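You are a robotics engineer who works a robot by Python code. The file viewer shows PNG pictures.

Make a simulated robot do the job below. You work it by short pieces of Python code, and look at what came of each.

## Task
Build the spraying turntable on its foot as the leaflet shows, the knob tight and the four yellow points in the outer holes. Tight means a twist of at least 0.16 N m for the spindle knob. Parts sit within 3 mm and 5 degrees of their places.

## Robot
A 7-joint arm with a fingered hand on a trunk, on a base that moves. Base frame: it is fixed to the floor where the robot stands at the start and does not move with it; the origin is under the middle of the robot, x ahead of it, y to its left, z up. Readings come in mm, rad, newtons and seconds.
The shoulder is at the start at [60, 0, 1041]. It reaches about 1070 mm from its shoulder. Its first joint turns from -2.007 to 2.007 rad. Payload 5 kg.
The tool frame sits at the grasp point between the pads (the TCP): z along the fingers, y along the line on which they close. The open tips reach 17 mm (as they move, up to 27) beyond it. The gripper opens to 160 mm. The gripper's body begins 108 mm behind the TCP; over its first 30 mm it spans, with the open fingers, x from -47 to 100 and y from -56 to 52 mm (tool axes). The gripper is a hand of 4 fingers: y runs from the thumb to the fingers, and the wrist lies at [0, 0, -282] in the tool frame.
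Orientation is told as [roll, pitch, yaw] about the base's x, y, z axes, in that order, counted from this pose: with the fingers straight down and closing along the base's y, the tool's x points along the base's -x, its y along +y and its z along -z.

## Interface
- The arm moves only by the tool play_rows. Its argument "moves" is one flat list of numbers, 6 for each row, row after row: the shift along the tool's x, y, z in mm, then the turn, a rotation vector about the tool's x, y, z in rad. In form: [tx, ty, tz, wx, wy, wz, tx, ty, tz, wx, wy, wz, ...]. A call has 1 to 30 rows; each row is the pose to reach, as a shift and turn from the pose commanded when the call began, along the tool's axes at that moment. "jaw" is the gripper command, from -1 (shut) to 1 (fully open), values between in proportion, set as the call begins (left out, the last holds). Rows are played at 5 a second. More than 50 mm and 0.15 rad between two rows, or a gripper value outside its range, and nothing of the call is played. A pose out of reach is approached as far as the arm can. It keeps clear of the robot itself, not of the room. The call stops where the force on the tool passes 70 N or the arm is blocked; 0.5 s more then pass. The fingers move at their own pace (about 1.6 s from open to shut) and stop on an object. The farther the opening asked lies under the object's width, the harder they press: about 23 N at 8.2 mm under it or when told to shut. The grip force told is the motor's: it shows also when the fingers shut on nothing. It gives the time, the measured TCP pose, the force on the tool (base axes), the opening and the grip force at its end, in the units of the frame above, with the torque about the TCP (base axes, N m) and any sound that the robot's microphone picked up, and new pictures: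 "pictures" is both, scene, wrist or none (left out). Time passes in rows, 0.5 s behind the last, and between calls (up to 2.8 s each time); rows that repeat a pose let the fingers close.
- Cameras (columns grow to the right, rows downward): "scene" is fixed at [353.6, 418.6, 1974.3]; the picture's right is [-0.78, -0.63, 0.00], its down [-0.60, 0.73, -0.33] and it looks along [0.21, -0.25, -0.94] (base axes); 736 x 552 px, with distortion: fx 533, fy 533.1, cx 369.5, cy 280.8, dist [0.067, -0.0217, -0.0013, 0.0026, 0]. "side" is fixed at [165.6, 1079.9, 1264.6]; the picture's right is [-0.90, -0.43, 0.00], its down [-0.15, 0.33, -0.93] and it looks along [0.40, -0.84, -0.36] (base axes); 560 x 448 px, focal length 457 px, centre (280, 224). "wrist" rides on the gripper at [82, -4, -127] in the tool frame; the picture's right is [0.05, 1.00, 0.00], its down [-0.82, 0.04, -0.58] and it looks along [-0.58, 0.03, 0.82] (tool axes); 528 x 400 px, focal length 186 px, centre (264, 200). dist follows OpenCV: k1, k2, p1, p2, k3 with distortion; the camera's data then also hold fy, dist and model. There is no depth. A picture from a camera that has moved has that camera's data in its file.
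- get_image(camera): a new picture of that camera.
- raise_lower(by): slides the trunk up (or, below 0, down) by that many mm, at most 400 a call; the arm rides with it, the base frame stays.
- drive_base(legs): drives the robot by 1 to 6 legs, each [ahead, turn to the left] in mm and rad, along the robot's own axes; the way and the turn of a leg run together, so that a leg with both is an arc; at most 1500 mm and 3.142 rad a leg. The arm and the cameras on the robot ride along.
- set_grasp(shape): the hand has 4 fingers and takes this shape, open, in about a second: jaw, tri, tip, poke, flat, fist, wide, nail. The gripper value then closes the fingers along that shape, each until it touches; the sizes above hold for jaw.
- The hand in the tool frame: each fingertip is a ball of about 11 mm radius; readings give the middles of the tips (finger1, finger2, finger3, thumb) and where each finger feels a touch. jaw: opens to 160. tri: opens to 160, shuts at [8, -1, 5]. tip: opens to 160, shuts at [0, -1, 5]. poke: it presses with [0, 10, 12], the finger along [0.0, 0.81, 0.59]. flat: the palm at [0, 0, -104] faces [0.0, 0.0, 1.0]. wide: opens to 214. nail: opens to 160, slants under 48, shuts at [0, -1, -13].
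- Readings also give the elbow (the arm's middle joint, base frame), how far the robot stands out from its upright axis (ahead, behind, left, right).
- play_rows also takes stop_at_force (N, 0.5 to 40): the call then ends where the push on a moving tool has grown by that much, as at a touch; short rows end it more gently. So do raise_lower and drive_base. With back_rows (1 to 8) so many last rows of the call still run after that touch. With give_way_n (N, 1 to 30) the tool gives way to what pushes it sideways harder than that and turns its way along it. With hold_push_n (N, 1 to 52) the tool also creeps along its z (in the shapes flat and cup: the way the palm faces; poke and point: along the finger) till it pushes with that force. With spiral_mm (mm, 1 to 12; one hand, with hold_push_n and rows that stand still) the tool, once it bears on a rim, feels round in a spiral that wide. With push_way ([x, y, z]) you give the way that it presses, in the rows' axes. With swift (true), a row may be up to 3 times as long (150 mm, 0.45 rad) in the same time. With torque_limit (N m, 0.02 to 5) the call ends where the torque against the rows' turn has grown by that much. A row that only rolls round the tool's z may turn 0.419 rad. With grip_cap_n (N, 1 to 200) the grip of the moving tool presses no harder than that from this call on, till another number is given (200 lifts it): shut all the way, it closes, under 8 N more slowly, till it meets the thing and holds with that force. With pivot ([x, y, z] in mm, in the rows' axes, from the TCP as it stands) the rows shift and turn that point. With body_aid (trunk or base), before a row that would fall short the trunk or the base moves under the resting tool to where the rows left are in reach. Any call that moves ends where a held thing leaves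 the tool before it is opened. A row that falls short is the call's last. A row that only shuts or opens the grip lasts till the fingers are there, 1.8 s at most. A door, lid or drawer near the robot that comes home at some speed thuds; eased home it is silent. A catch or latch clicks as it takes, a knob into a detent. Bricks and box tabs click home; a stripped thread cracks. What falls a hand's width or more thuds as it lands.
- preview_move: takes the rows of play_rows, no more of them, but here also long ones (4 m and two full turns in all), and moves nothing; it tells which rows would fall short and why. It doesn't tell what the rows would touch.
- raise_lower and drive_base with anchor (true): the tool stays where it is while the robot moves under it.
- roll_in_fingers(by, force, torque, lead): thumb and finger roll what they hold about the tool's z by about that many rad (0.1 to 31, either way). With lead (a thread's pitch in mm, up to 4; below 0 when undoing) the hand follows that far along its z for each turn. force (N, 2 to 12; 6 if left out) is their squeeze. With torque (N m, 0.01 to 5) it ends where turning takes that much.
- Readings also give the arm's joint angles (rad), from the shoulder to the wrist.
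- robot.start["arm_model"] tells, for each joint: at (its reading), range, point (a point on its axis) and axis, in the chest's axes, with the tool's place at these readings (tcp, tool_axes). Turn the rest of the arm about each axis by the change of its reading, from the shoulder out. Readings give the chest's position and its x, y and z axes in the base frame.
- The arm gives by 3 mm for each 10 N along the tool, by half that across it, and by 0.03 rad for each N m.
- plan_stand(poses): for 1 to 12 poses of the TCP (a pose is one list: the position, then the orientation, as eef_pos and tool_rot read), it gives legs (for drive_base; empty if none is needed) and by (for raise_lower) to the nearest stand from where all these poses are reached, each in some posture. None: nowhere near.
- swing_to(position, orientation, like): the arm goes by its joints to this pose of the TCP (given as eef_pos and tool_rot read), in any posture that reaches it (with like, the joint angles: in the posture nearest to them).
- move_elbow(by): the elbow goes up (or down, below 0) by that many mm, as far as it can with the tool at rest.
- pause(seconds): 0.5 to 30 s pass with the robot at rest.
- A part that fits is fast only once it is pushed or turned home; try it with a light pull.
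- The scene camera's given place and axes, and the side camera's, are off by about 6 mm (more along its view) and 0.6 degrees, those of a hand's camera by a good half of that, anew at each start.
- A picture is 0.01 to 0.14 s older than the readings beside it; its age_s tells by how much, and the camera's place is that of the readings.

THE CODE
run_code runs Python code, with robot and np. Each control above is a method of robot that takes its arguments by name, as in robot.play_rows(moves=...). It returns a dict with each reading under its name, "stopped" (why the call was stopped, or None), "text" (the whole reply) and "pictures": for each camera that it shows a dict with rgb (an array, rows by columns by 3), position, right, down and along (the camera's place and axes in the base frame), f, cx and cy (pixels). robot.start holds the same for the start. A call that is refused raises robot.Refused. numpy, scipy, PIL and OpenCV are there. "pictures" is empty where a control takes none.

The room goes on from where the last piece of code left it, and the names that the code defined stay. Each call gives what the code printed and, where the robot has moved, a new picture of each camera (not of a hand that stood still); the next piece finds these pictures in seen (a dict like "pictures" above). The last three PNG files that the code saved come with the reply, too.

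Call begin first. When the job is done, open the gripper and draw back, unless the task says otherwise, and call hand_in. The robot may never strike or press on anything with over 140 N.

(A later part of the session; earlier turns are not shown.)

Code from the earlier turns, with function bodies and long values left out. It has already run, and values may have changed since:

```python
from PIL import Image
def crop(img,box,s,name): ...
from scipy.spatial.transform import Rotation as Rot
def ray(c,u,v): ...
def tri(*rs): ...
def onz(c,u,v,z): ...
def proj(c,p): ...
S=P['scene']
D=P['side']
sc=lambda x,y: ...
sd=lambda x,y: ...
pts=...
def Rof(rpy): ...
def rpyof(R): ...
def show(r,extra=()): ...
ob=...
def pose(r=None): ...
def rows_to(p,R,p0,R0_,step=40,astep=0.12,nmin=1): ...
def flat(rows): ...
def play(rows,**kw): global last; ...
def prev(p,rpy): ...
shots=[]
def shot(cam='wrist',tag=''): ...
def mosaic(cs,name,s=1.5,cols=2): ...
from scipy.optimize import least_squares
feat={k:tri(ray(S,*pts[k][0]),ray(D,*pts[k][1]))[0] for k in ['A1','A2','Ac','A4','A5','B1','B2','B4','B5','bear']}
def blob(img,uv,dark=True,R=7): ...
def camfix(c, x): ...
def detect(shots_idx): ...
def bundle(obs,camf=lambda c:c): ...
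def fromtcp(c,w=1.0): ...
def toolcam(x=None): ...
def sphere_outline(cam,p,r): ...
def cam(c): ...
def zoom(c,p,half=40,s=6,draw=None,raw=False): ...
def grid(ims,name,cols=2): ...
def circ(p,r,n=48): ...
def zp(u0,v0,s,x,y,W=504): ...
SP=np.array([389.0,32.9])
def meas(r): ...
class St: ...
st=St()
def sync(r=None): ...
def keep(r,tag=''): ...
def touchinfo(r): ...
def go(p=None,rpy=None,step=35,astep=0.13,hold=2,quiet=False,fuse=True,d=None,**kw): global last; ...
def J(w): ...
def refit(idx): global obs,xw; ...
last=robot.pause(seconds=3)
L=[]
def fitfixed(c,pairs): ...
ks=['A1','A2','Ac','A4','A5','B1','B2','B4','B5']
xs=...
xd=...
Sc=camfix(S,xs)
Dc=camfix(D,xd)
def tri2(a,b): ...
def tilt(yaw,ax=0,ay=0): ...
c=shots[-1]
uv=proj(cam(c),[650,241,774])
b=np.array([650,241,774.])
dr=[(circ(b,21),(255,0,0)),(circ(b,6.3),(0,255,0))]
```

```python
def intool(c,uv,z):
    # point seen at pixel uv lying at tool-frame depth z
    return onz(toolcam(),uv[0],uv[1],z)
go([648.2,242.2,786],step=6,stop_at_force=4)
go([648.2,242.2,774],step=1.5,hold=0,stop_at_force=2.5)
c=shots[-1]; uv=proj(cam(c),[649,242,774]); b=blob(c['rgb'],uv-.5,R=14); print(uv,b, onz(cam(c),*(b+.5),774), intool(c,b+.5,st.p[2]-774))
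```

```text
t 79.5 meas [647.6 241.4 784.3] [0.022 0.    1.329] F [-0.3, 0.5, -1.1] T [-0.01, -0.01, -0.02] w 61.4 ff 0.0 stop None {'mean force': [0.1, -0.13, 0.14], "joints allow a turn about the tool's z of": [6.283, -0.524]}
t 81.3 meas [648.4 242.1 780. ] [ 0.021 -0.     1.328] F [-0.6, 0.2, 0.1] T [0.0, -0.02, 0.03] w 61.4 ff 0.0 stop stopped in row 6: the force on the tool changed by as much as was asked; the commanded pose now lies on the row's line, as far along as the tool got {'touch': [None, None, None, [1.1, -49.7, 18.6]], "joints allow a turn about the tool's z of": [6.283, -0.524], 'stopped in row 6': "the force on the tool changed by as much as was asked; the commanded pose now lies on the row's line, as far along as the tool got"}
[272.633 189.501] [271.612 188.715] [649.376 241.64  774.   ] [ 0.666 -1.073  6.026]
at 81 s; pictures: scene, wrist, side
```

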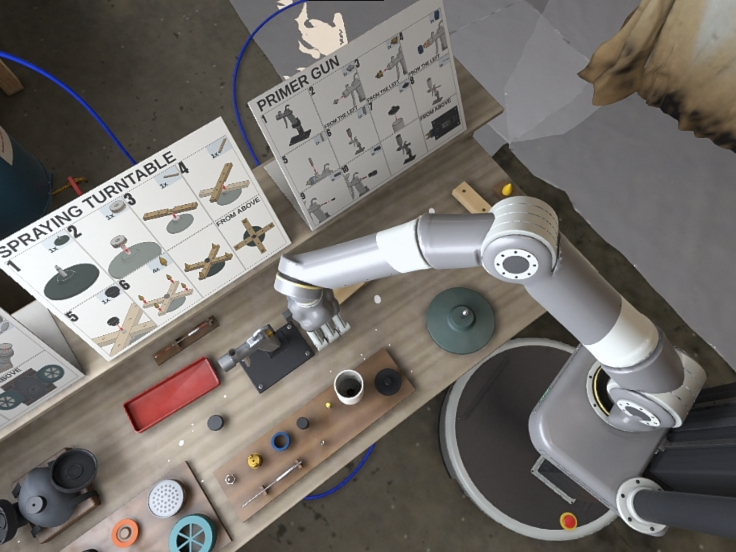

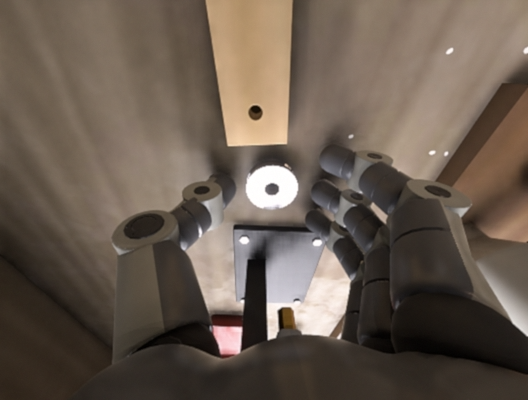

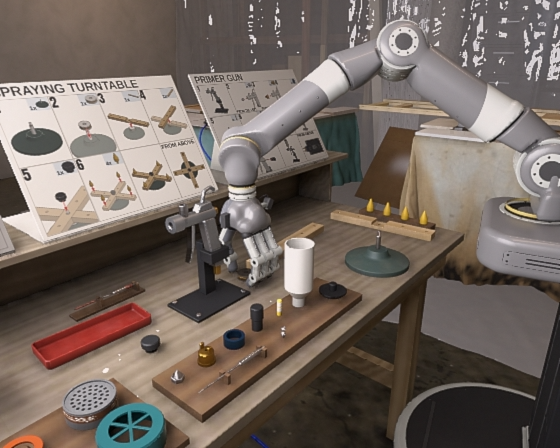

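```python
go(d=[0,0,0],jaw=J(48),hold=2)
r=go(d=[0,0,0],jaw=J(35),hold=5,grip_cap_n=14); print(r['fingertips'])
r=go(d=[0,0,12],step=4); print(r['fingertips'])
c=shots[-1]
grid([zoom(shots[-2],[649,242,774],60,6),zoom(shots[-1],[649,242,786],60,6)],'b.png',2)
```

```text
t 82.6 meas [648.4 242.2 780.2] [ 0.021 -0.001  1.328] F [0.5, 1.1, 1.2] T [-0.01, -0.03, 0.02] w 47.4 ff 0.0 stop None {'mean force': [-0.05, -0.01, 0.45], 'touch': [None, None, None, [0.8, -40.7, 18.7]], "joints allow a turn about the tool's z of": [6.283, -0.524]}
t 84.7 meas [648.3 242.2 779.8] [ 0.022 -0.001  1.328] F [-0.2, 0.2, -1.0] T [-0.01, 0.03, 0.01] w 37.4 ff 5.4 stop None {'mean force': [-0.07, 0.06, 0.44], 'touch': [None, [-0.9, 21.0, 6.4], None, [2.4, -19.9, 4.8]], "joints allow a turn about the tool's z of": [6.283, -0.524]}
[[30.0, 27.6, 6.6], [0.2, 30.3, 6.7], [-30.1, 26.9, 5.3], [0.0, -30.7, 3.9]]
t 86.3 meas [649.3 242.9 792. ] [ 0.021 -0.001  1.327] F [0.4, -0.6, -0.9] T [-0.01, 0.01, 0.03] w 35.2 ff 0.1 stop stopped in row 5: the held thing left the tool; the commanded pose is now the measured one {'mean force': [0.41, 0.06, -0.1], "joints allow a turn about the tool's z of": [6.283, -0.524], 'stopped in row 5': 'the held thing left the tool; the commanded pose is now the measured one'}
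Traceback (most recent call last):
  File "code22", line 4, in <module>
    r=go(d=[0,0,12],step=4); print(r['fingertips'])
  File "code15", line 38, in go
    if r['stopped'] and not any(k in kw for k in('stop_at_force','torque_limit','spiral_mm')): raise RuntimeError(r['text'])
                                                                                               ^^^^^^^^^^^^^^^^^^^^^^^^^^^^^
RuntimeError: time_s: 86.3
eef_pos: [649.5, 242.1, 791.6]
tool_rot: [0.021, 0.0, 1.328]
contact_force: [0.4, -0.6, -0.9]
mean force: [0.41, 0.06, -0.1]
torque: [-0.01, 0.01, 0.03]
grip_width: 35.2
finger_force: 0.1
shape: jaw
fingertips: [[29.5, 27.7, 5.2], [-0.2, 27.5, 5.8], [-30.4, 27.5, 6.1], [-0.2, -29.3, 4.0]]
joint angles: [-0.049, 0.867, 0.52, 1.426, -0.77, 1.159, -2.541]
elbow: [374.9, 35.0, 1264.4]
joints allow a turn about the tool's z of: [6.283, -0.524]
trunk travel left (down, up): [-650.0, 340.0]
robot x, y, heading: [3.5, 2.2, 0.0]
stands out: [734.0, 302.0, 345.0, 345.0]
chest position: [-0.4, -0.9, 1041.0]
chest axes: [[1.0, 0.0, -0.0001], [0.0, 1.0, -0.0001], [0.0001, 0.0001, 1.0]]
stopped in row 5: the held thing left the tool; the commanded pose is now the measured one
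at 86 s; pictures: scene, wrist, side
```

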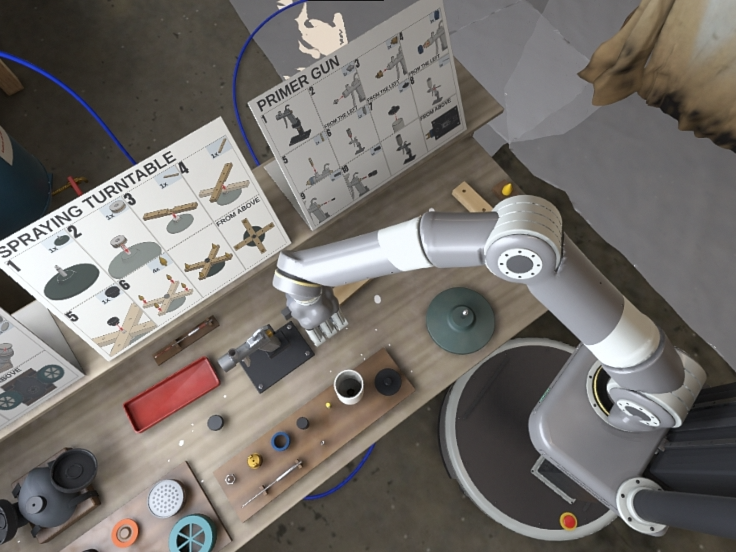

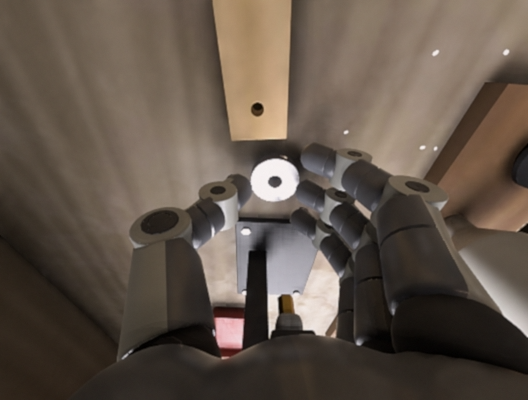

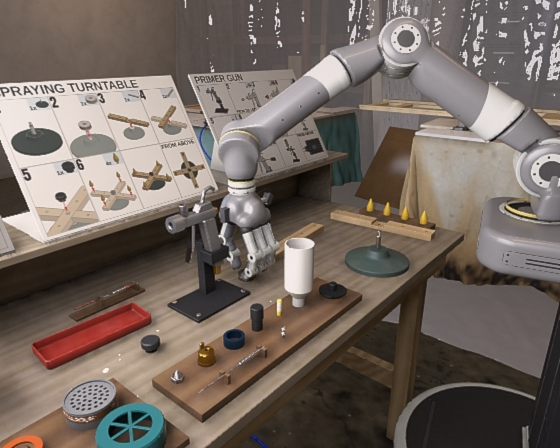

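```python
sync()
c=shots[-1]; b=blob(c['rgb'],np.array([275,181]),R=14); print(onz(cam(c),*(b+.5),774))
go(d=[0,0,14],jaw=J(60),step=7)
go([610,205,812],step=15); go([590,150,880],tilt(1.33))
print('board',onz(Sc,386.5,348.5,775),onz(Sc,415.5,389.5,775),onz(Sc,213.5,472.5,775), tri2((415,389),(361.5,294.5)))
last=robot.set_grasp(shape='nail')
ims=[]
for w in (70,56,48,42,36,28,16):
    r=go(d=[0,0,0],jaw=J(w),hold=4,quiet=True); print(w,r['grip_width'],r['fingertips']); 
    ims.append(np.array(Image.fromarray(shots[-1]['rgb']).crop((150,110,390,270)).resize((720,480),Image.BICUBIC)))
grid(ims[1:],'a.png',2)
```

```text
[646.981 242.643 774.   ]
t 87.2 meas [648.3 243.6 806.2] [ 0.021 -0.002  1.329] F [-0.6, 0.6, 0.3] T [-0.02, -0.02, 0.0] w 59.4 ff 0.0 stop None {'mean force': [-0.32, 0.29, 0.25], "joints allow a turn about the tool's z of": [6.283, -0.524]}
t 88.5 meas [609.7 204.7 811.8] [ 0.021 -0.002  1.328] F [0.0, -0.3, -0.8] T [-0.02, 0.03, 0.02] w 59.4 ff 0.0 stop None {'mean force': [-0.16, -0.22, -0.07], "joints allow a turn about the tool's z of": [6.283, -0.524]}
t 89.8 meas [590.  149.1 883.5] [-0.003 -0.001  1.329] F [-0.7, -0.3, 0.1] T [-0.05, -0.01, 0.02] w 59.6 ff 0.1 stop None {'mean force': [-0.05, -0.2, 0.55], "joints allow a turn about the tool's z of": [6.283, -0.524]}
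board [479.911 195.73  775.   ] [372.168 227.215 775.   ] [600.086 634.537 775.   ] (array([371.839, 226.911, 773.533]), [0.36, 0.36])
70 70.1 [[30.4, 125.2, -14.9], [0.0, 44.7, 5.2], [-29.4, 125.9, -15.4], [-0.3, -47.6, 2.4]]
56 55.4 [[30.4, 125.2, -14.9], [0.5, 37.8, -6.4], [-29.4, 125.9, -15.4], [0.2, -41.3, -8.1]]
48 48.5 [[30.4, 125.2, -14.9], [0.2, 34.1, -11.9], [-29.4, 117.7, -7.5], [-0.1, -36.7, -14.5]]
42 40.4 [[30.0, 122.0, -11.8], [0.2, 31.2, -12.0], [-29.6, 124.4, -15.3], [0.3, -33.5, -13.5]]
36 35.7 [[30.5, 125.5, -14.6], [0.4, 28.4, -12.0], [-30.1, 122.2, -12.0], [-0.4, -30.9, -13.1]]
28 28.2 [[29.8, 118.8, -9.2], [-0.1, 23.9, -12.2], [-30.2, 124.1, -13.9], [-0.2, -26.8, -14.1]]
16 15.2 [[30.5, 122.0, -12.3], [0.4, 17.8, -11.9], [-29.7, 124.8, -14.5], [-0.3, -20.8, -13.6]]
at 105 s; pictures: scene, wrist, side, a.png
```

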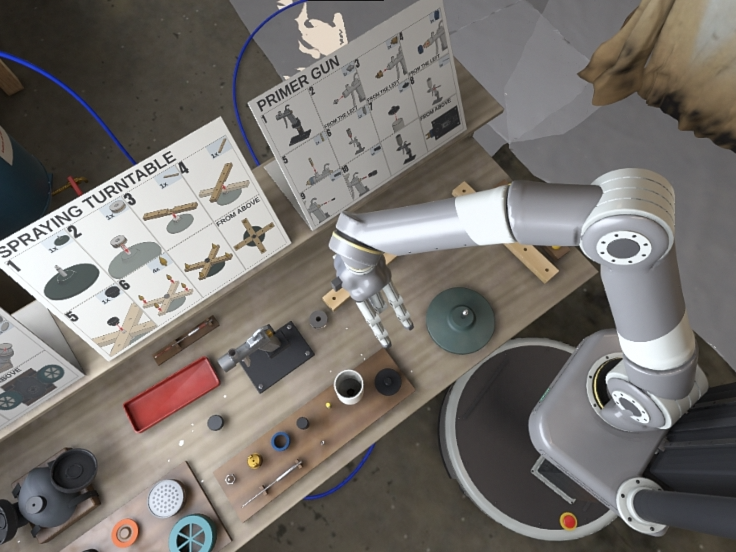

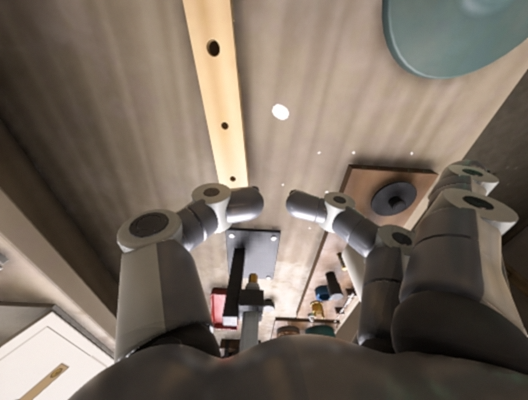

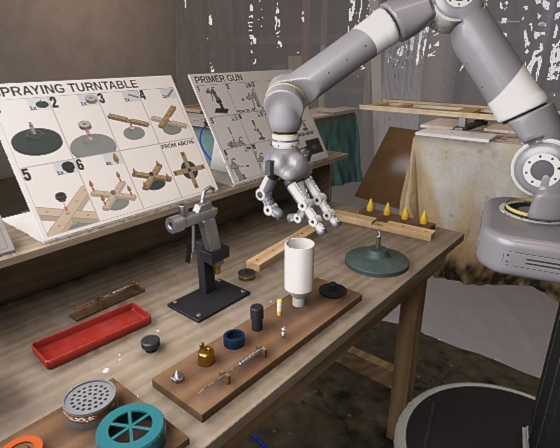

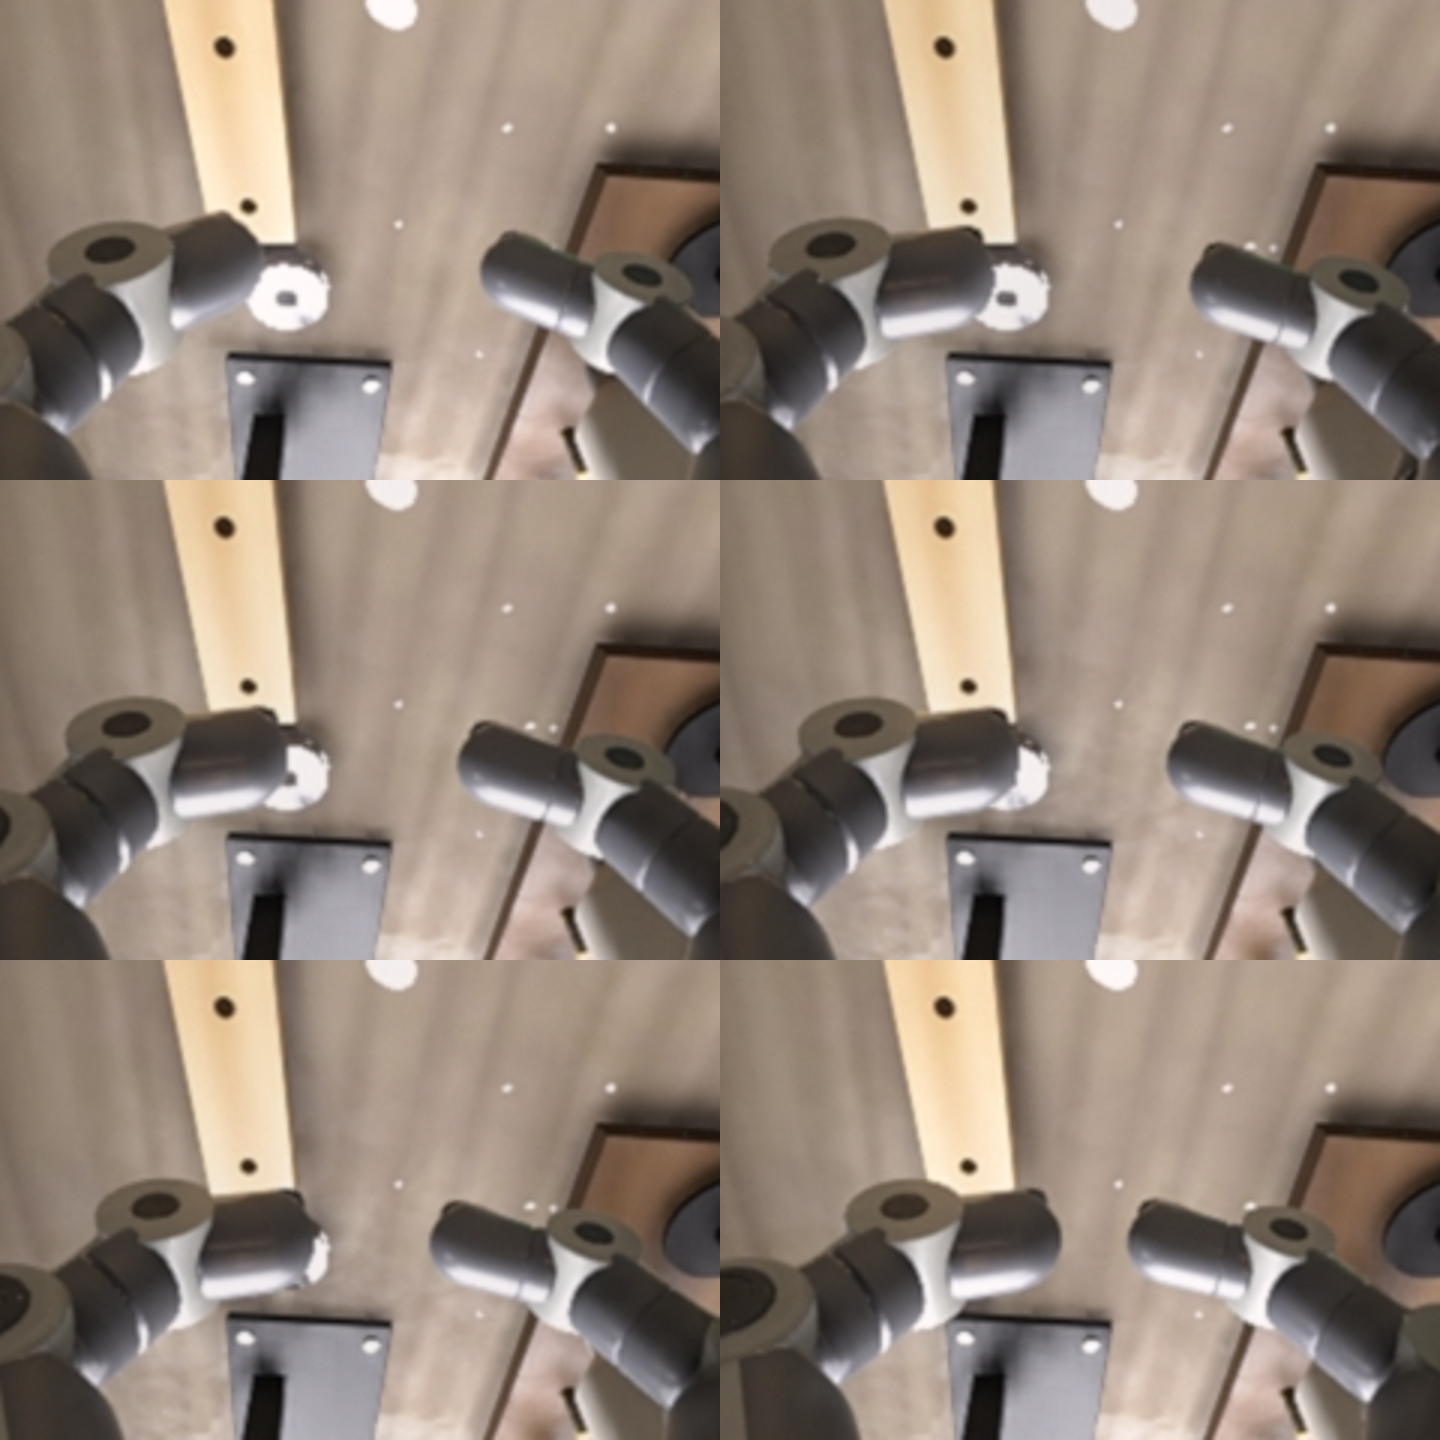

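```python
go(d=[0,0,0],jaw=J(50),hold=3)
go([610,190,810],tilt(1.48),step=20)
go([646,242.6,795],tilt(1.48),step=10,stop_at_force=4)
c=shots[-1]; uv=proj(cam(c),[647,242.6,774]); b=blob(c['rgb'],uv-.5,R=14); print(uv,b, onz(cam(c),*(b+.5),774), intool(c,b+.5,st.p[2]-774))
print(last['fingertips'])
```

```text
t 106.4 meas [590.3 149.2 883. ] [-0.003 -0.001  1.33 ] F [0.1, 1.1, 0.1] T [0.0, 0.0, -0.02] w 49.3 ff 0.0 stop None {'mean force': [0.04, -0.02, 0.16], "joints allow a turn about the tool's z of": [6.283, -0.524]}
t 108.0 meas [609.2 190.2 807.1] [ 0.003 -0.     1.476] F [-0.5, -0.2, -0.4] T [-0.01, 0.04, -0.03] w 49.3 ff 0.0 stop None {'mean force': [0.38, 0.35, -0.83], "joints allow a turn about the tool's z of": [6.283, -0.524]}
t 111.1 meas [645.  242.8 793.4] [ 0.004 -0.001  1.475] F [-1.3, -0.4, 0.6] T [-0.01, -0.03, 0.0] w 49.3 ff 0.0 stop None {'mean force': [0.34, -0.1, -0.38], "joints allow a turn about the tool's z of": [6.283, -0.349]}
[270.58  181.519] [270.369 180.261] [646.727 241.842 774.   ] [ 0.33  -1.773 20.671]
[[30.5, 122.0, -12.3], [-0.3, 35.1, -10.0], [-29.7, 124.8, -14.5], [0.5, -38.3, -11.5]]
at 111 s; pictures: scene, wrist, side
```

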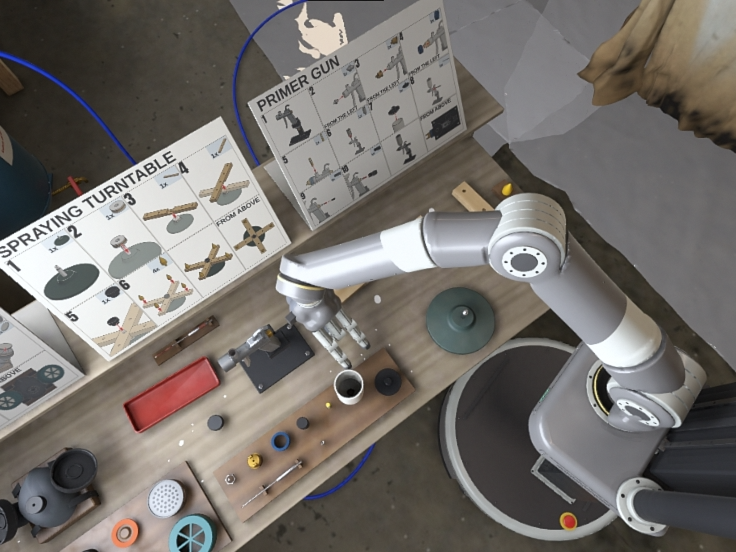

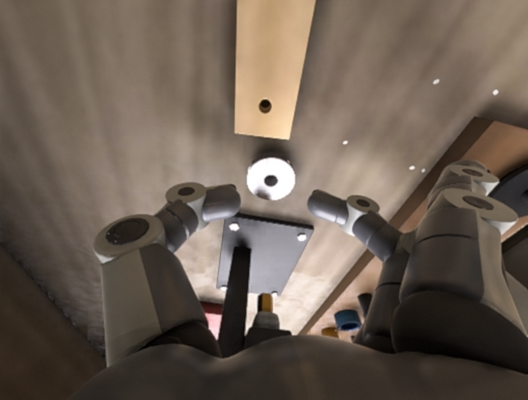

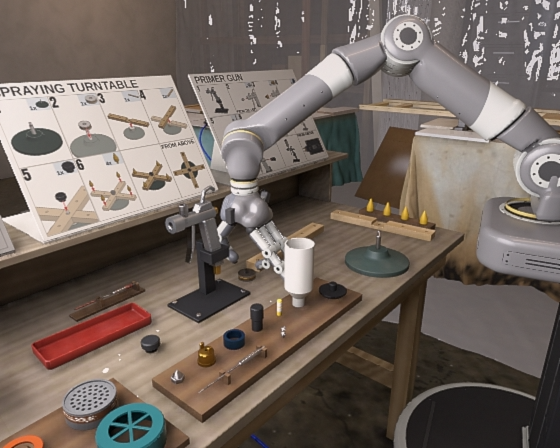

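```python
go(d=[0,0,-22],step=6,stop_at_force=3)
c=shots[-1]; uv=proj(cam(c),[647,242,774]); b=blob(c['rgb'],uv-.5,R=15); print(uv,b, onz(cam(c),*(b+.5),774), intool(c,b+.5,st.p[2]-774))
go(d=[0,0,-16],step=1.5,hold=0,stop_at_force=2.5)
c=shots[-1]; uv=proj(cam(c),[647,242,774]); b=blob(c['rgb'],uv-.5,R=15); print(uv,b, onz(cam(c),*(b+.5),774), intool(c,b+.5,st.p[2]-774))
print(last['fingertips'])
```

```text
t 112.5 meas [645.8 243.7 771.1] [ 0.002 -0.002  1.477] F [-0.5, 0.4, 0.1] T [-0.01, -0.03, -0.03] w 49.3 ff 0.1 stop None {'mean force': [0.15, 0.32, 0.02], "joints allow a turn about the tool's z of": [6.283, -0.524]}
[272.144 194.138] [272.041 193.801] [646.691 242.166 774.   ] [ 0.73  -0.939 -1.645]
t 115.0 meas [646.5 242.6 760.3] [ 0.003 -0.001  1.476] F [0.9, -0.2, 0.8] T [-0.01, 0.03, 0.0] w 49.3 ff 0.0 stop stopped in row 10: the force on the tool changed by as much as was asked; the commanded pose now lies on the row's line, as far along as the tool got {'touch': [None, [1.6, 30.4, 1.7], None, None], "joints allow a turn about the tool's z of": [6.283, -0.524], 'stopped in row 10': "the force on the tool changed by as much as was asked; the commanded pose now lies on the row's line, as far along as the tool got"}
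Traceback (most recent call last):
  File "code25", line 5, in <module>
    c=shots[-1]; uv=proj(cam(c),[647,242,774]); b=blob(c['rgb'],uv-.5,R=15); print(uv,b, onz(cam(c),*(b+.5),774), intool(c,b+.5,st.p[2]-774))
                                                                                                      ~^~~
TypeError: unsupported operand type(s) for +: 'NoneType' and 'float'
at 115 s; pictures: scene, wrist, side
```

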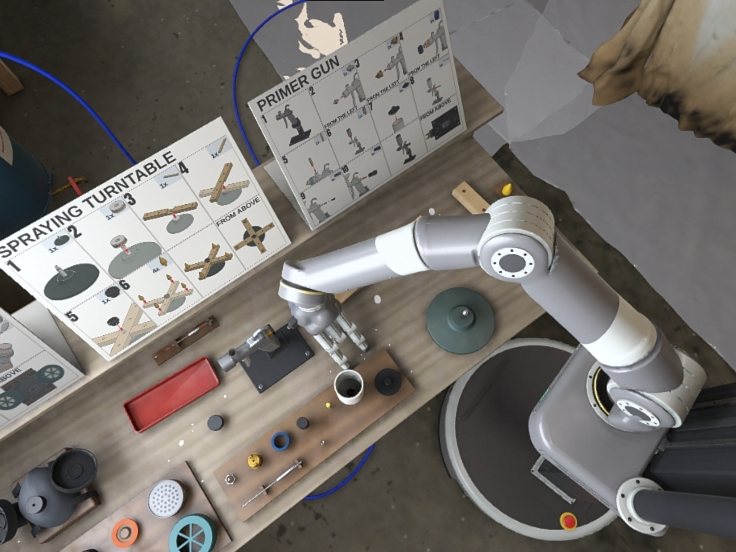

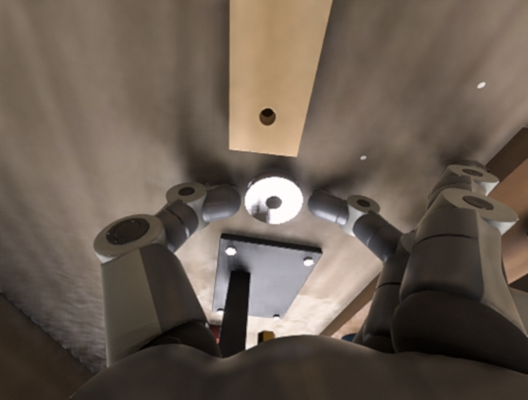

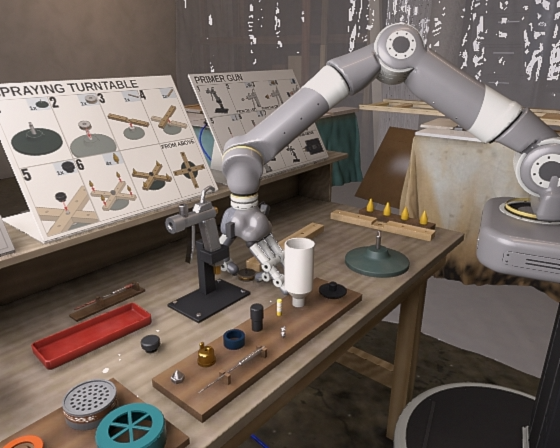

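```python
r=go(d=[0,0,0],jaw=J(46),hold=5,hold_push_n=3); print(r['fingertips'])
r=go(d=[0,0,0],jaw=-1,hold=8,grip_cap_n=9,hold_push_n=3); print(r['fingertips'])
grid([zoom(shots[-2],[647,242,774],60,6),zoom(shots[-1],[647,242,774],60,6)],'b.png',2)
```

```text
t 115.9 meas [646.1 243.3 759.9] [0.005 0.001 1.475] F [-0.1, 0.2, 0.1] T [-0.01, 0.0, -0.02] w 48.2 ff 0.0 stop stopped in row 2: the held thing left the tool; the commanded pose is now the measured one {'mean force': [0.01, 0.09, -0.44], "joints allow a turn about the tool's z of": [6.283, -0.524], 'stopped in row 2': 'the held thing left the tool; the commanded pose is now the measured one'}
Traceback (most recent call last):
  File "code26", line 2, in <module>
    r=go(d=[0,0,0],jaw=J(46),hold=5,hold_push_n=3); print(r['fingertips'])
  File "code15", line 38, in go
    if r['stopped'] and not any(k in kw for k in('stop_at_force','torque_limit','spiral_mm')): raise RuntimeError(r['text'])
                                                                                               ^^^^^^^^^^^^^^^^^^^^^^^^^^^^^
RuntimeError: time_s: 115.9
eef_pos: [646.3, 243.2, 760.5]
tool_rot: [0.007, -0.001, 1.475]
contact_force: [-0.1, 0.2, 0.1]
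mean force: [0.01, 0.09, -0.44]
torque: [-0.01, 0.0, -0.02]
grip_width: 48.2
finger_force: 0.0
shape: nail
fingertips: [[30.8, 121.5, -11.7], [-0.4, 34.7, -12.0], [-30.4, 123.5, -13.7], [0.0, -36.8, -12.9]]
joint angles: [-0.045, 0.906, 0.527, 1.457, -0.808, 1.079, -2.615]
elbow: [382.1, 32.7, 1251.3]
joints allow a turn about the tool's z of: [6.283, -0.524]
trunk travel left (down, up): [-650.0, 340.0]
robot x, y, heading: [3.5, 2.2, 0.0]
stands out: [742.0, 302.0, 345.0, 345.0]
chest position: [-0.5, -0.9, 1041.0]
chest axes: [[1.0, 0.0, 0.0], [0.0, 1.0, -0.0001], [0.0, 0.0001, 1.0]]
stopped in row 2: the held thing left the tool; the commanded pose is now the measured one
at 116 s; pictures: scene, wrist, side
```

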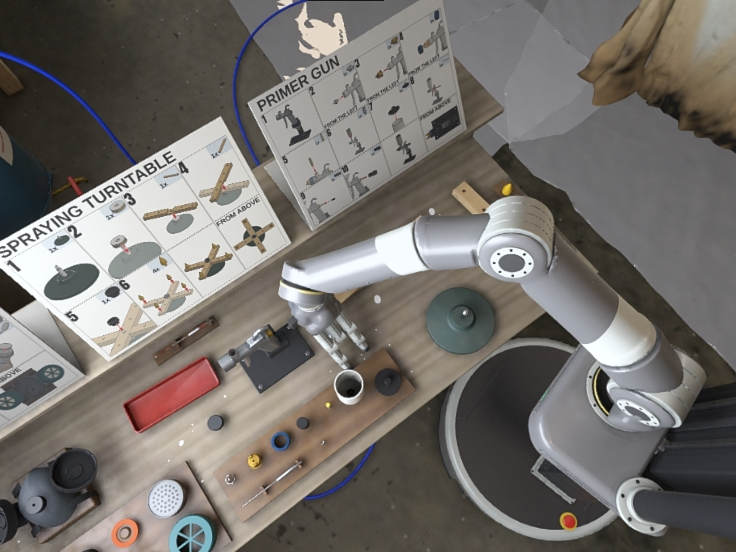

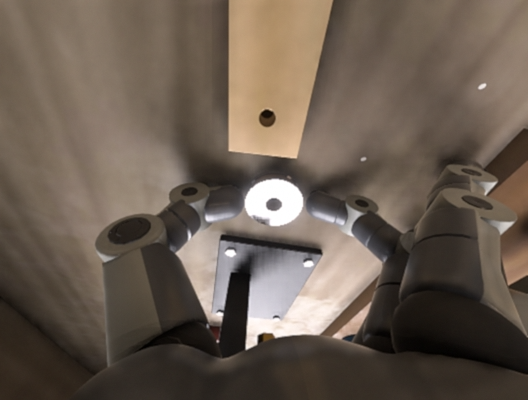

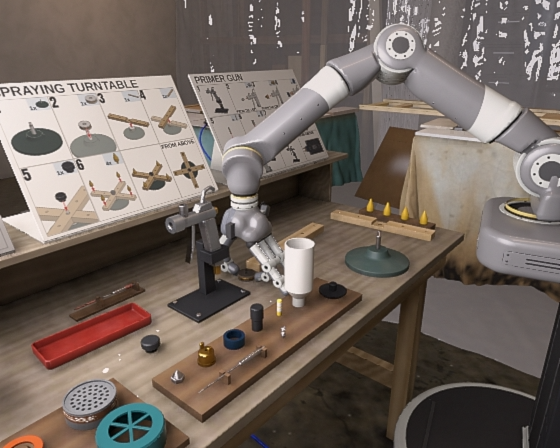

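```python
sync()
r=go(d=[0,0,-5],step=0.7,hold=0,stop_at_force=2.5); print(r['fingertips'])
try:
    r=go(d=[0,0,0],jaw=-1,hold=8,grip_cap_n=9,hold_push_n=3)
except RuntimeError as e: print('stopped')
print(last['fingertips'])
grid([zoom(shots[-2],[647,242,774],60,6),zoom(shots[-1],[647,242,774],60,6)],'b.png',2)
```

```text
t 117.5 meas [645.1 242.  758.9] [ 0.004 -0.002  1.476] F [-0.2, -0.1, 1.6] T [0.01, 0.04, 0.03] w 47.7 ff 0.0 stop stopped in row 6: the force on the tool changed by as much as was asked; the commanded pose now lies on the row's line, as far along as the tool got {'touch': [None, [0.8, 27.7, -1.5], None, None], "joints allow a turn about the tool's z of": [6.283, -0.524], 'stopped in row 6': "the force on the tool changed by as much as was asked; the commanded pose now lies on the row's line, as far along as the tool got"}
[[30.2, 125.5, -15.1], [-0.4, 34.7, -12.0], [-30.2, 124.6, -15.3], [0.4, -36.0, -13.9]]
t 120.0 meas [644.1 243.6 761.9] [ 0.025 -0.002  1.475] F [-2.0, 1.2, 4.4] T [0.06, 0.76, 0.03] w 35.6 ff 9.1 stop None {'mean force': [-1.74, 0.16, 4.12], 'touch': [[30.2, 110.4, 4.3], [0.1, 18.8, -11.9], [-30.1, 110.1, 4.2], [-1.1, -21.7, -13.5]], "joints allow a turn about the tool's z of": [6.283, -0.524]}
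[[30.4, 110.9, -3.8], [0.4, 27.5, -11.8], [-29.9, 110.3, -4.0], [-0.8, -31.2, -13.3]]
at 120 s; pictures: scene, wrist, side, b.png
```

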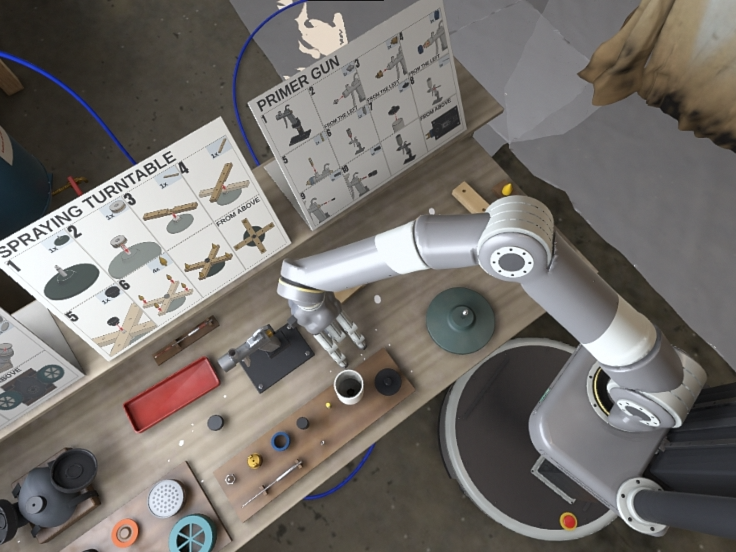

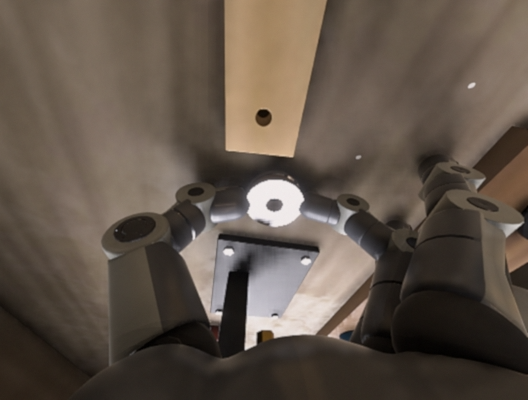

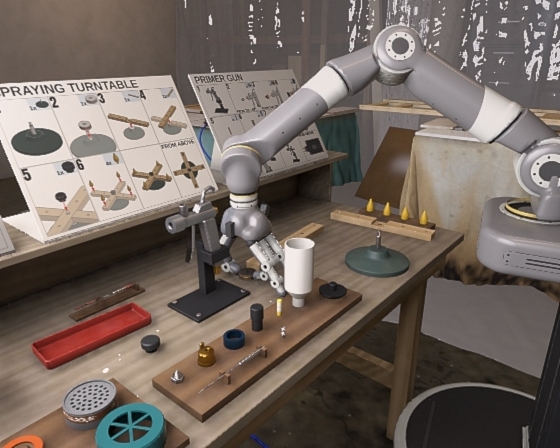

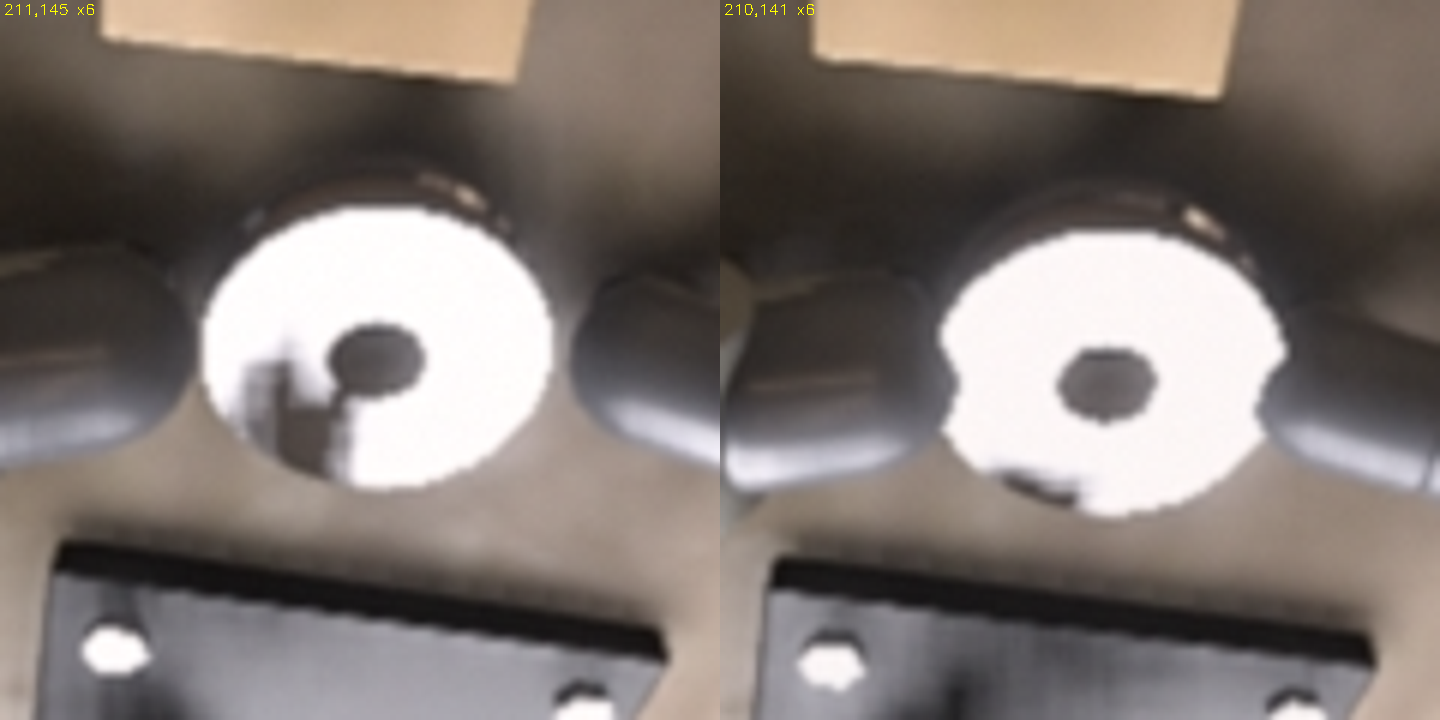

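```python
def hole_tool(c,guess,z,R=14):
    b=blob(c['rgb'],np.array(guess),R=R)
    return b,(None if b is None else intool(c,b+.5,z))
print(hole_tool(shots[-1],(274,205),-14.5))
r=go(d=[0,0,6],rpy=tilt(1.476,-0.005),step=2); print(r['fingertips']); print(hole_tool(shots[-1],(274,205),-14.5))
r=go(d=[0,0,10],step=3); print(r['fingertips']); print(hole_tool(shots[-1],(274,205),-14.5))
grid([zoom(shots[-2],[647,242,780],60,6),zoom(shots[-1],[647,242,790],60,6)],'b.png',2)
```

```text
(array([273.995, 204.603]), array([ -0.247,   0.222, -14.5  ]))
t 121.3 meas [644.1 242.3 768.4] [0.006 0.001 1.474] F [-3.5, 0.4, 6.3] T [0.09, 0.8, -0.05] w 35.6 ff 8.9 stop None {'mean force': [-2.23, 0.7, 6.87], 'touch': [[31.0, 104.7, 8.5], [0.0, 19.1, -11.9], [-29.6, 105.7, 8.2], [-0.9, -20.7, -14.0]], "joints allow a turn about the tool's z of": [6.283, -0.524]}
[[29.9, 105.0, -0.3], [0.4, 27.5, -11.8], [-29.9, 104.9, -0.3], [-0.8, -31.2, -13.3]]
(array([273.896, 204.635]), array([ -0.28 ,   0.152, -14.5  ]))
t 122.6 meas [644.9 241.8 774.9] [-0.018  0.003  1.474] F [-0.3, 0.5, -0.6] T [-0.02, 0.03, 0.02] w 35.6 ff 8.9 stop None {'mean force': [-0.11, -0.2, -1.13], 'touch': [None, [0.5, 19.3, -12.3], None, [-0.7, -21.1, -13.9]], "joints allow a turn about the tool's z of": [6.283, -0.524]}
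[[29.8, 98.4, 3.3], [0.4, 27.5, -11.8], [-30.2, 101.3, 3.6], [-0.8, -31.2, -13.3]]
(array([273.99 , 204.657]), array([ -0.297,   0.223, -14.5  ]))
at 123 s; pictures: scene, wrist, side, b.png
```

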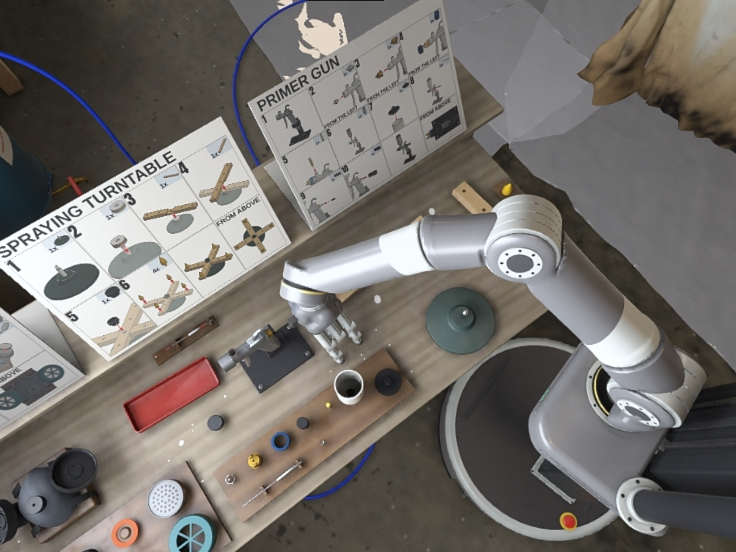

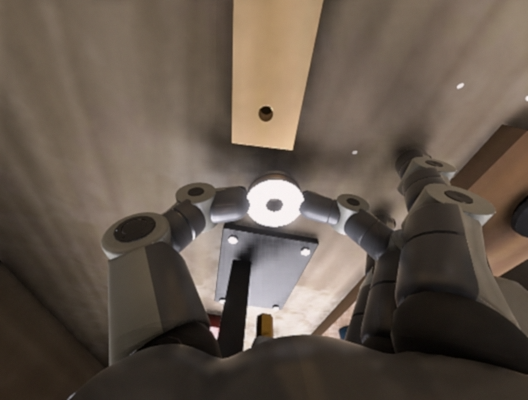

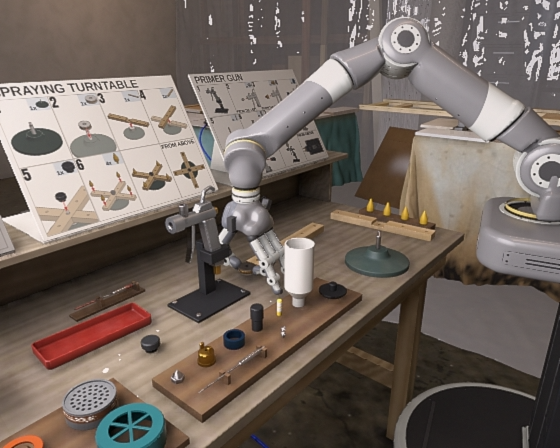

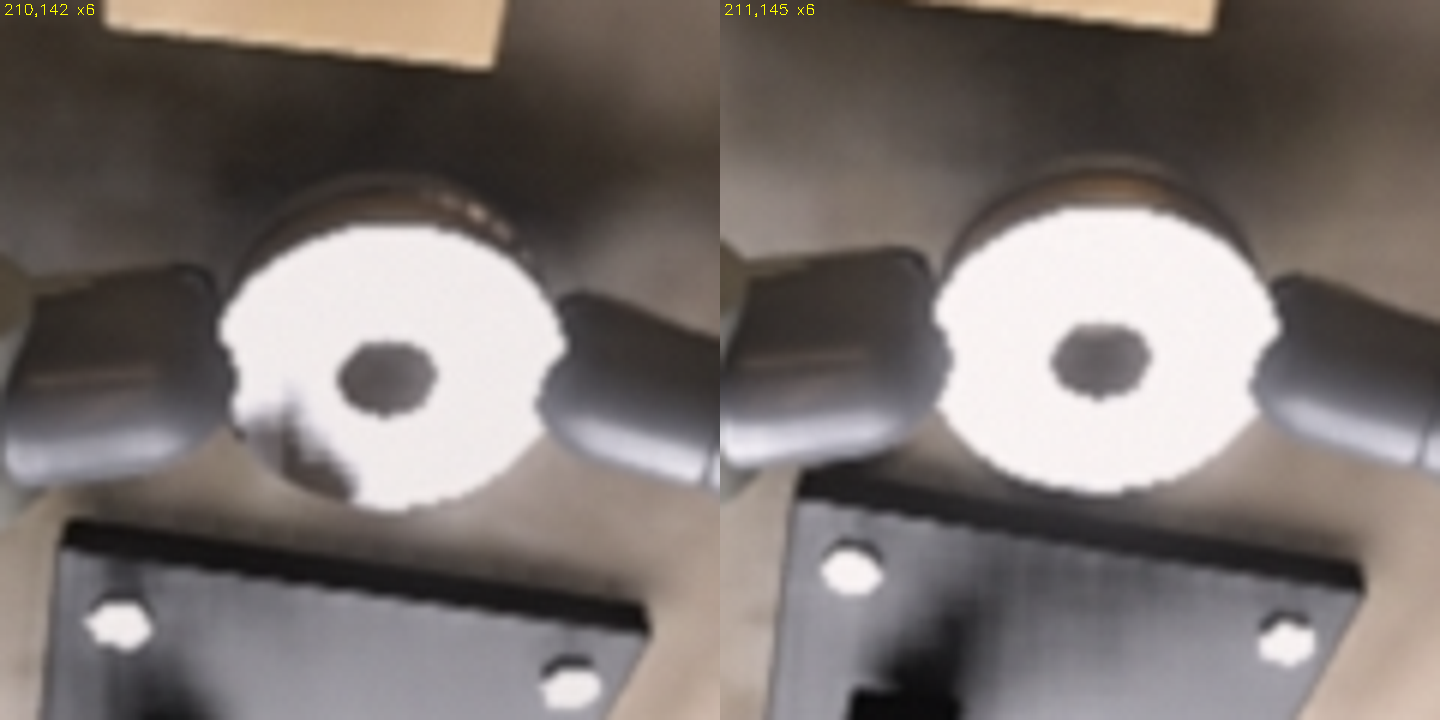

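```python
sync()
go([640,235,800],tilt(1.476),step=8)
go([595,150,830],tilt(1.3),step=15)
go([560,100,890],tilt(0.6),step=15,astep=0.08)
go([450,33,890],tilt(0),step=15,astep=0.08)
print(last['fingertips']); print(hole_tool(shots[-1],(274,205),-14.5))
go([420,33,875],tilt(0),step=10)
print(last['fingertips']); print(hole_tool(shots[-1],(274,205),-14.5))
c=shots[-1]
X,Y=SP
dr=[(circ([X,Y,848.8],3.3),(255,0,0)),(circ([X,Y,835.8],6),(0,255,0)),(circ([X,Y,802],6),(0,255,0)),(circ([X,Y,802],24.5),(255,255,0))]
grid([zoom(shots[i],[X,Y,845],60,6,dr) for i in (-2,-1)],'b.png',2)
```

```text
t 124.0 meas [640.8 234.9 800.4] [-0.    -0.003  1.474] F [-1.8, 0.8, -1.7] T [-0.03, 0.02, 0.02] w 35.6 ff 8.8 stop None {'mean force': [-0.25, -0.3, -0.6], 'touch': [None, [0.2, 19.0, -12.0], None, [-0.5, -21.1, -13.5]], "joints allow a turn about the tool's z of": [6.283, -0.349]}
t 126.1 meas [594.5 148.6 830.5] [-0.     0.     1.308] F [0.2, 0.1, -0.3] T [-0.01, -0.03, -0.01] w 35.6 ff 9.1 stop None {'mean force': [-0.09, 0.05, -0.68], 'touch': [None, [-0.4, 17.8, -11.4], None, [-0.6, -20.7, -13.4]], "joints allow a turn about the tool's z of": [6.283, -0.524]}
t 128.3 meas [562.3  99.7 889.2] [0.004 0.004 0.598] F [-0.6, -0.9, -0.7] T [0.01, 0.01, -0.03] w 35.6 ff 9.5 stop None {'mean force': [-0.16, 0.08, -0.9], 'touch': [None, [0.0, 19.7, -11.5], None, [-1.1, -21.3, -14.4]], "joints allow a turn about the tool's z of": [6.283, -1.222]}
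t 130.6 meas [451.3  31.5 891.5] [ 0.001  0.    -0.002] F [-0.4, 0.4, -1.4] T [-0.02, 0.01, 0.03] w 35.6 ff 9.3 stop None {'mean force': [-0.45, -0.72, -0.9], 'touch': [None, [1.3, 18.8, -12.0], None, [-1.2, -20.8, -14.3]], "joints allow a turn about the tool's z of": [4.712, -1.396]}
[[29.6, 97.5, 4.2], [0.4, 27.5, -11.8], [-30.2, 101.3, 3.6], [-0.8, -31.2, -13.3]]
(array([274.241, 205.255]), array([ -0.838,   0.455, -14.5  ]))
t 131.9 meas [421.   32.1 875. ] [-0.001 -0.    -0.001] F [0.2, 0.1, -0.9] T [-0.01, -0.01, 0.04] w 35.6 ff 9.2 stop None {'mean force': [-0.31, -0.34, -1.19], 'touch': [None, [-0.1, 18.2, -12.4], None, [-1.2, -20.1, -14.0]], "joints allow a turn about the tool's z of": [4.712, -1.396]}
[[29.6, 97.5, 4.2], [0.4, 27.5, -11.8], [-30.2, 101.3, 3.6], [-0.8, -31.2, -13.3]]
(array([274.163, 205.246]), array([ -0.833,   0.396, -14.5  ]))
at 132 s; pictures: scene, wrist, side, b.png
```

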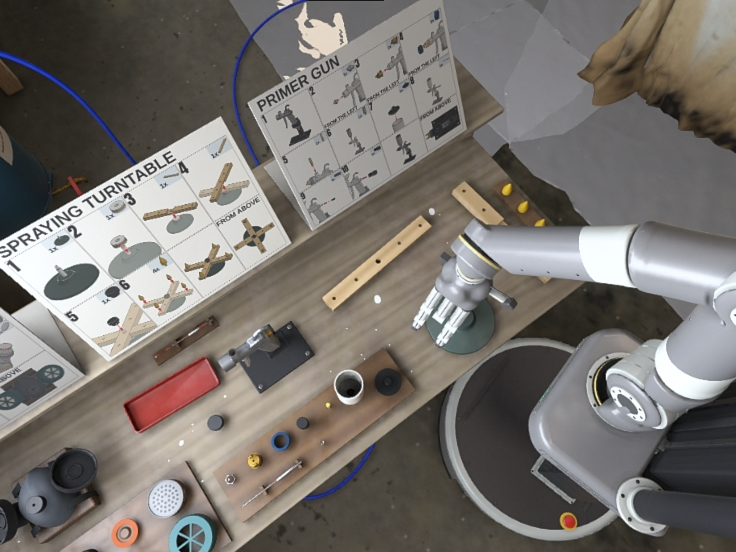

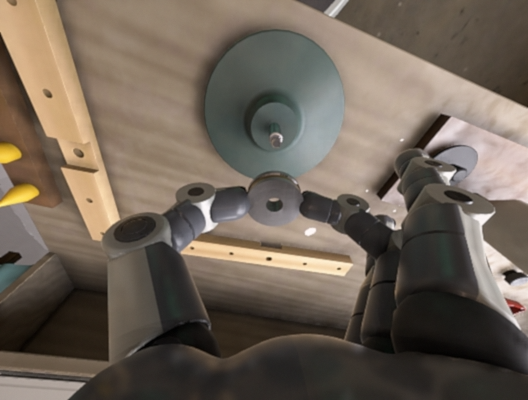

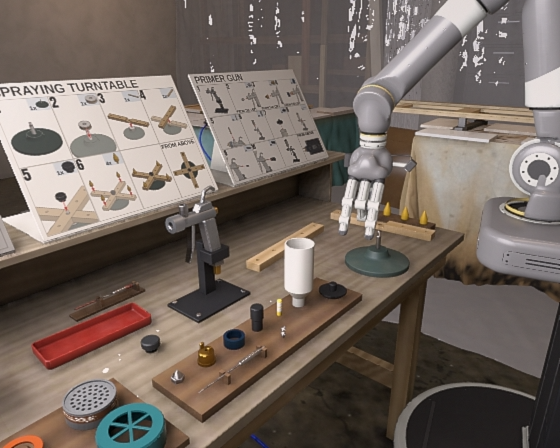

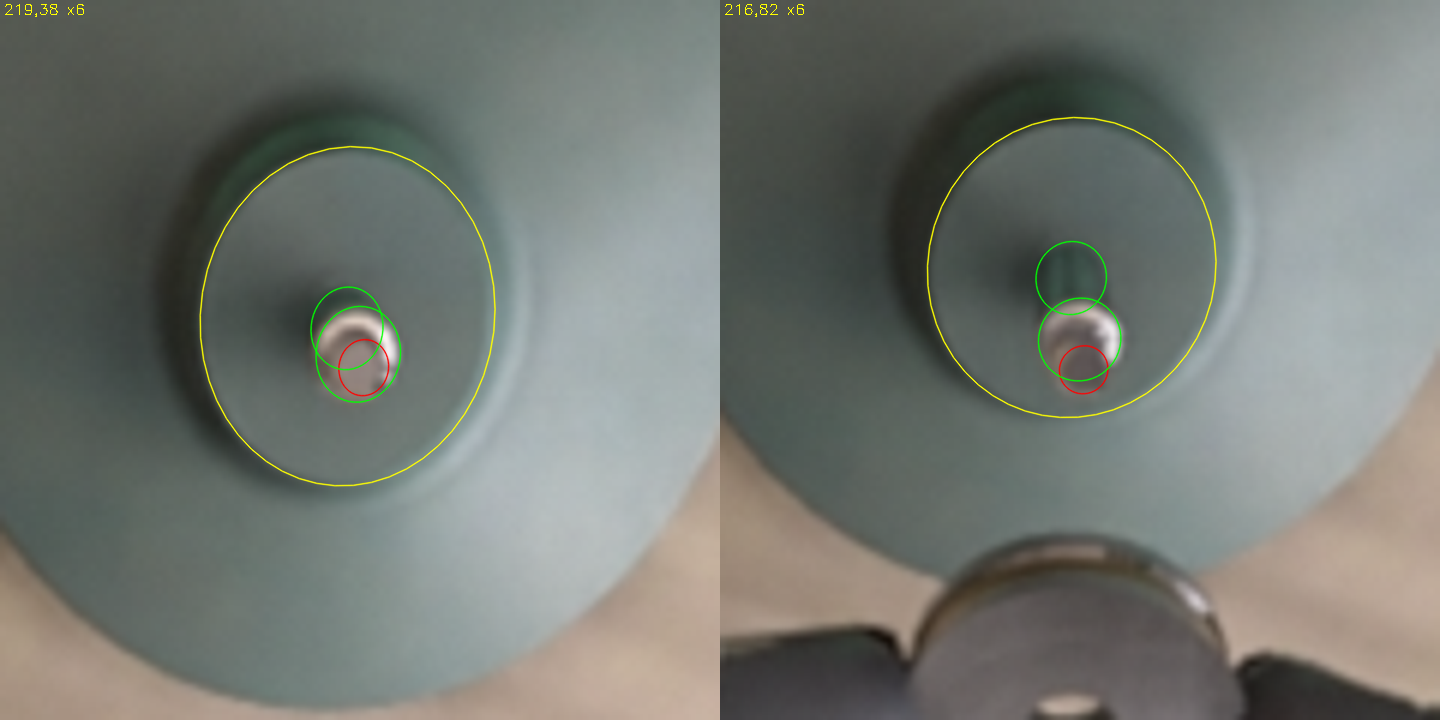

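```python
def zoomtool(c,p,half=40,s=8,draw=None):
    d=toolcam(); d['rgb']=c['rgb']; return zoom(d,p,half,s,draw,raw=True)
go([389,32.9,858],tilt(0),step=8)
c=shots[-1]
h=np.array([-0.3,0.2,-14.5])
dr=[(circ(h,21),(255,0,0)),(circ(h,6.3),(0,255,0)),(circ(h+[0,0,14],21),(0,0,255)),(circ(h+[0,0,14],6.3),(0,0,255))]
dr2=[(circ([X,Y,848.8],3.3),(255,0,0)),(circ([X,Y,835.8],6),(0,255,0)),(circ([X,Y,802],6),(0,255,0)),(circ([X,Y,802],24.5),(255,255,0))]
grid([zoomtool(shots[-2],h,45,8,dr),zoomtool(c,h,45,8,dr),zoom(c,[X,Y,845],45,8,dr2),zoom(c,[X,Y,845],45,8)],'b.png',2)
```

```text
t 133.7 meas [388.2  32.4 859. ] [-0.     0.001 -0.001] F [-0.4, -0.3, -0.6] T [0.02, -0.01, 0.01] w 35.6 ff 8.9 stop None {'mean force': [-0.03, 0.16, -1.11], 'touch': [None, [-0.4, 19.1, -12.0], None, [-0.7, -21.1, -13.6]], "joints allow a turn about the tool's z of": [4.538, -1.396]}
at 134 s; pictures: scene, wrist, side, b.png
```

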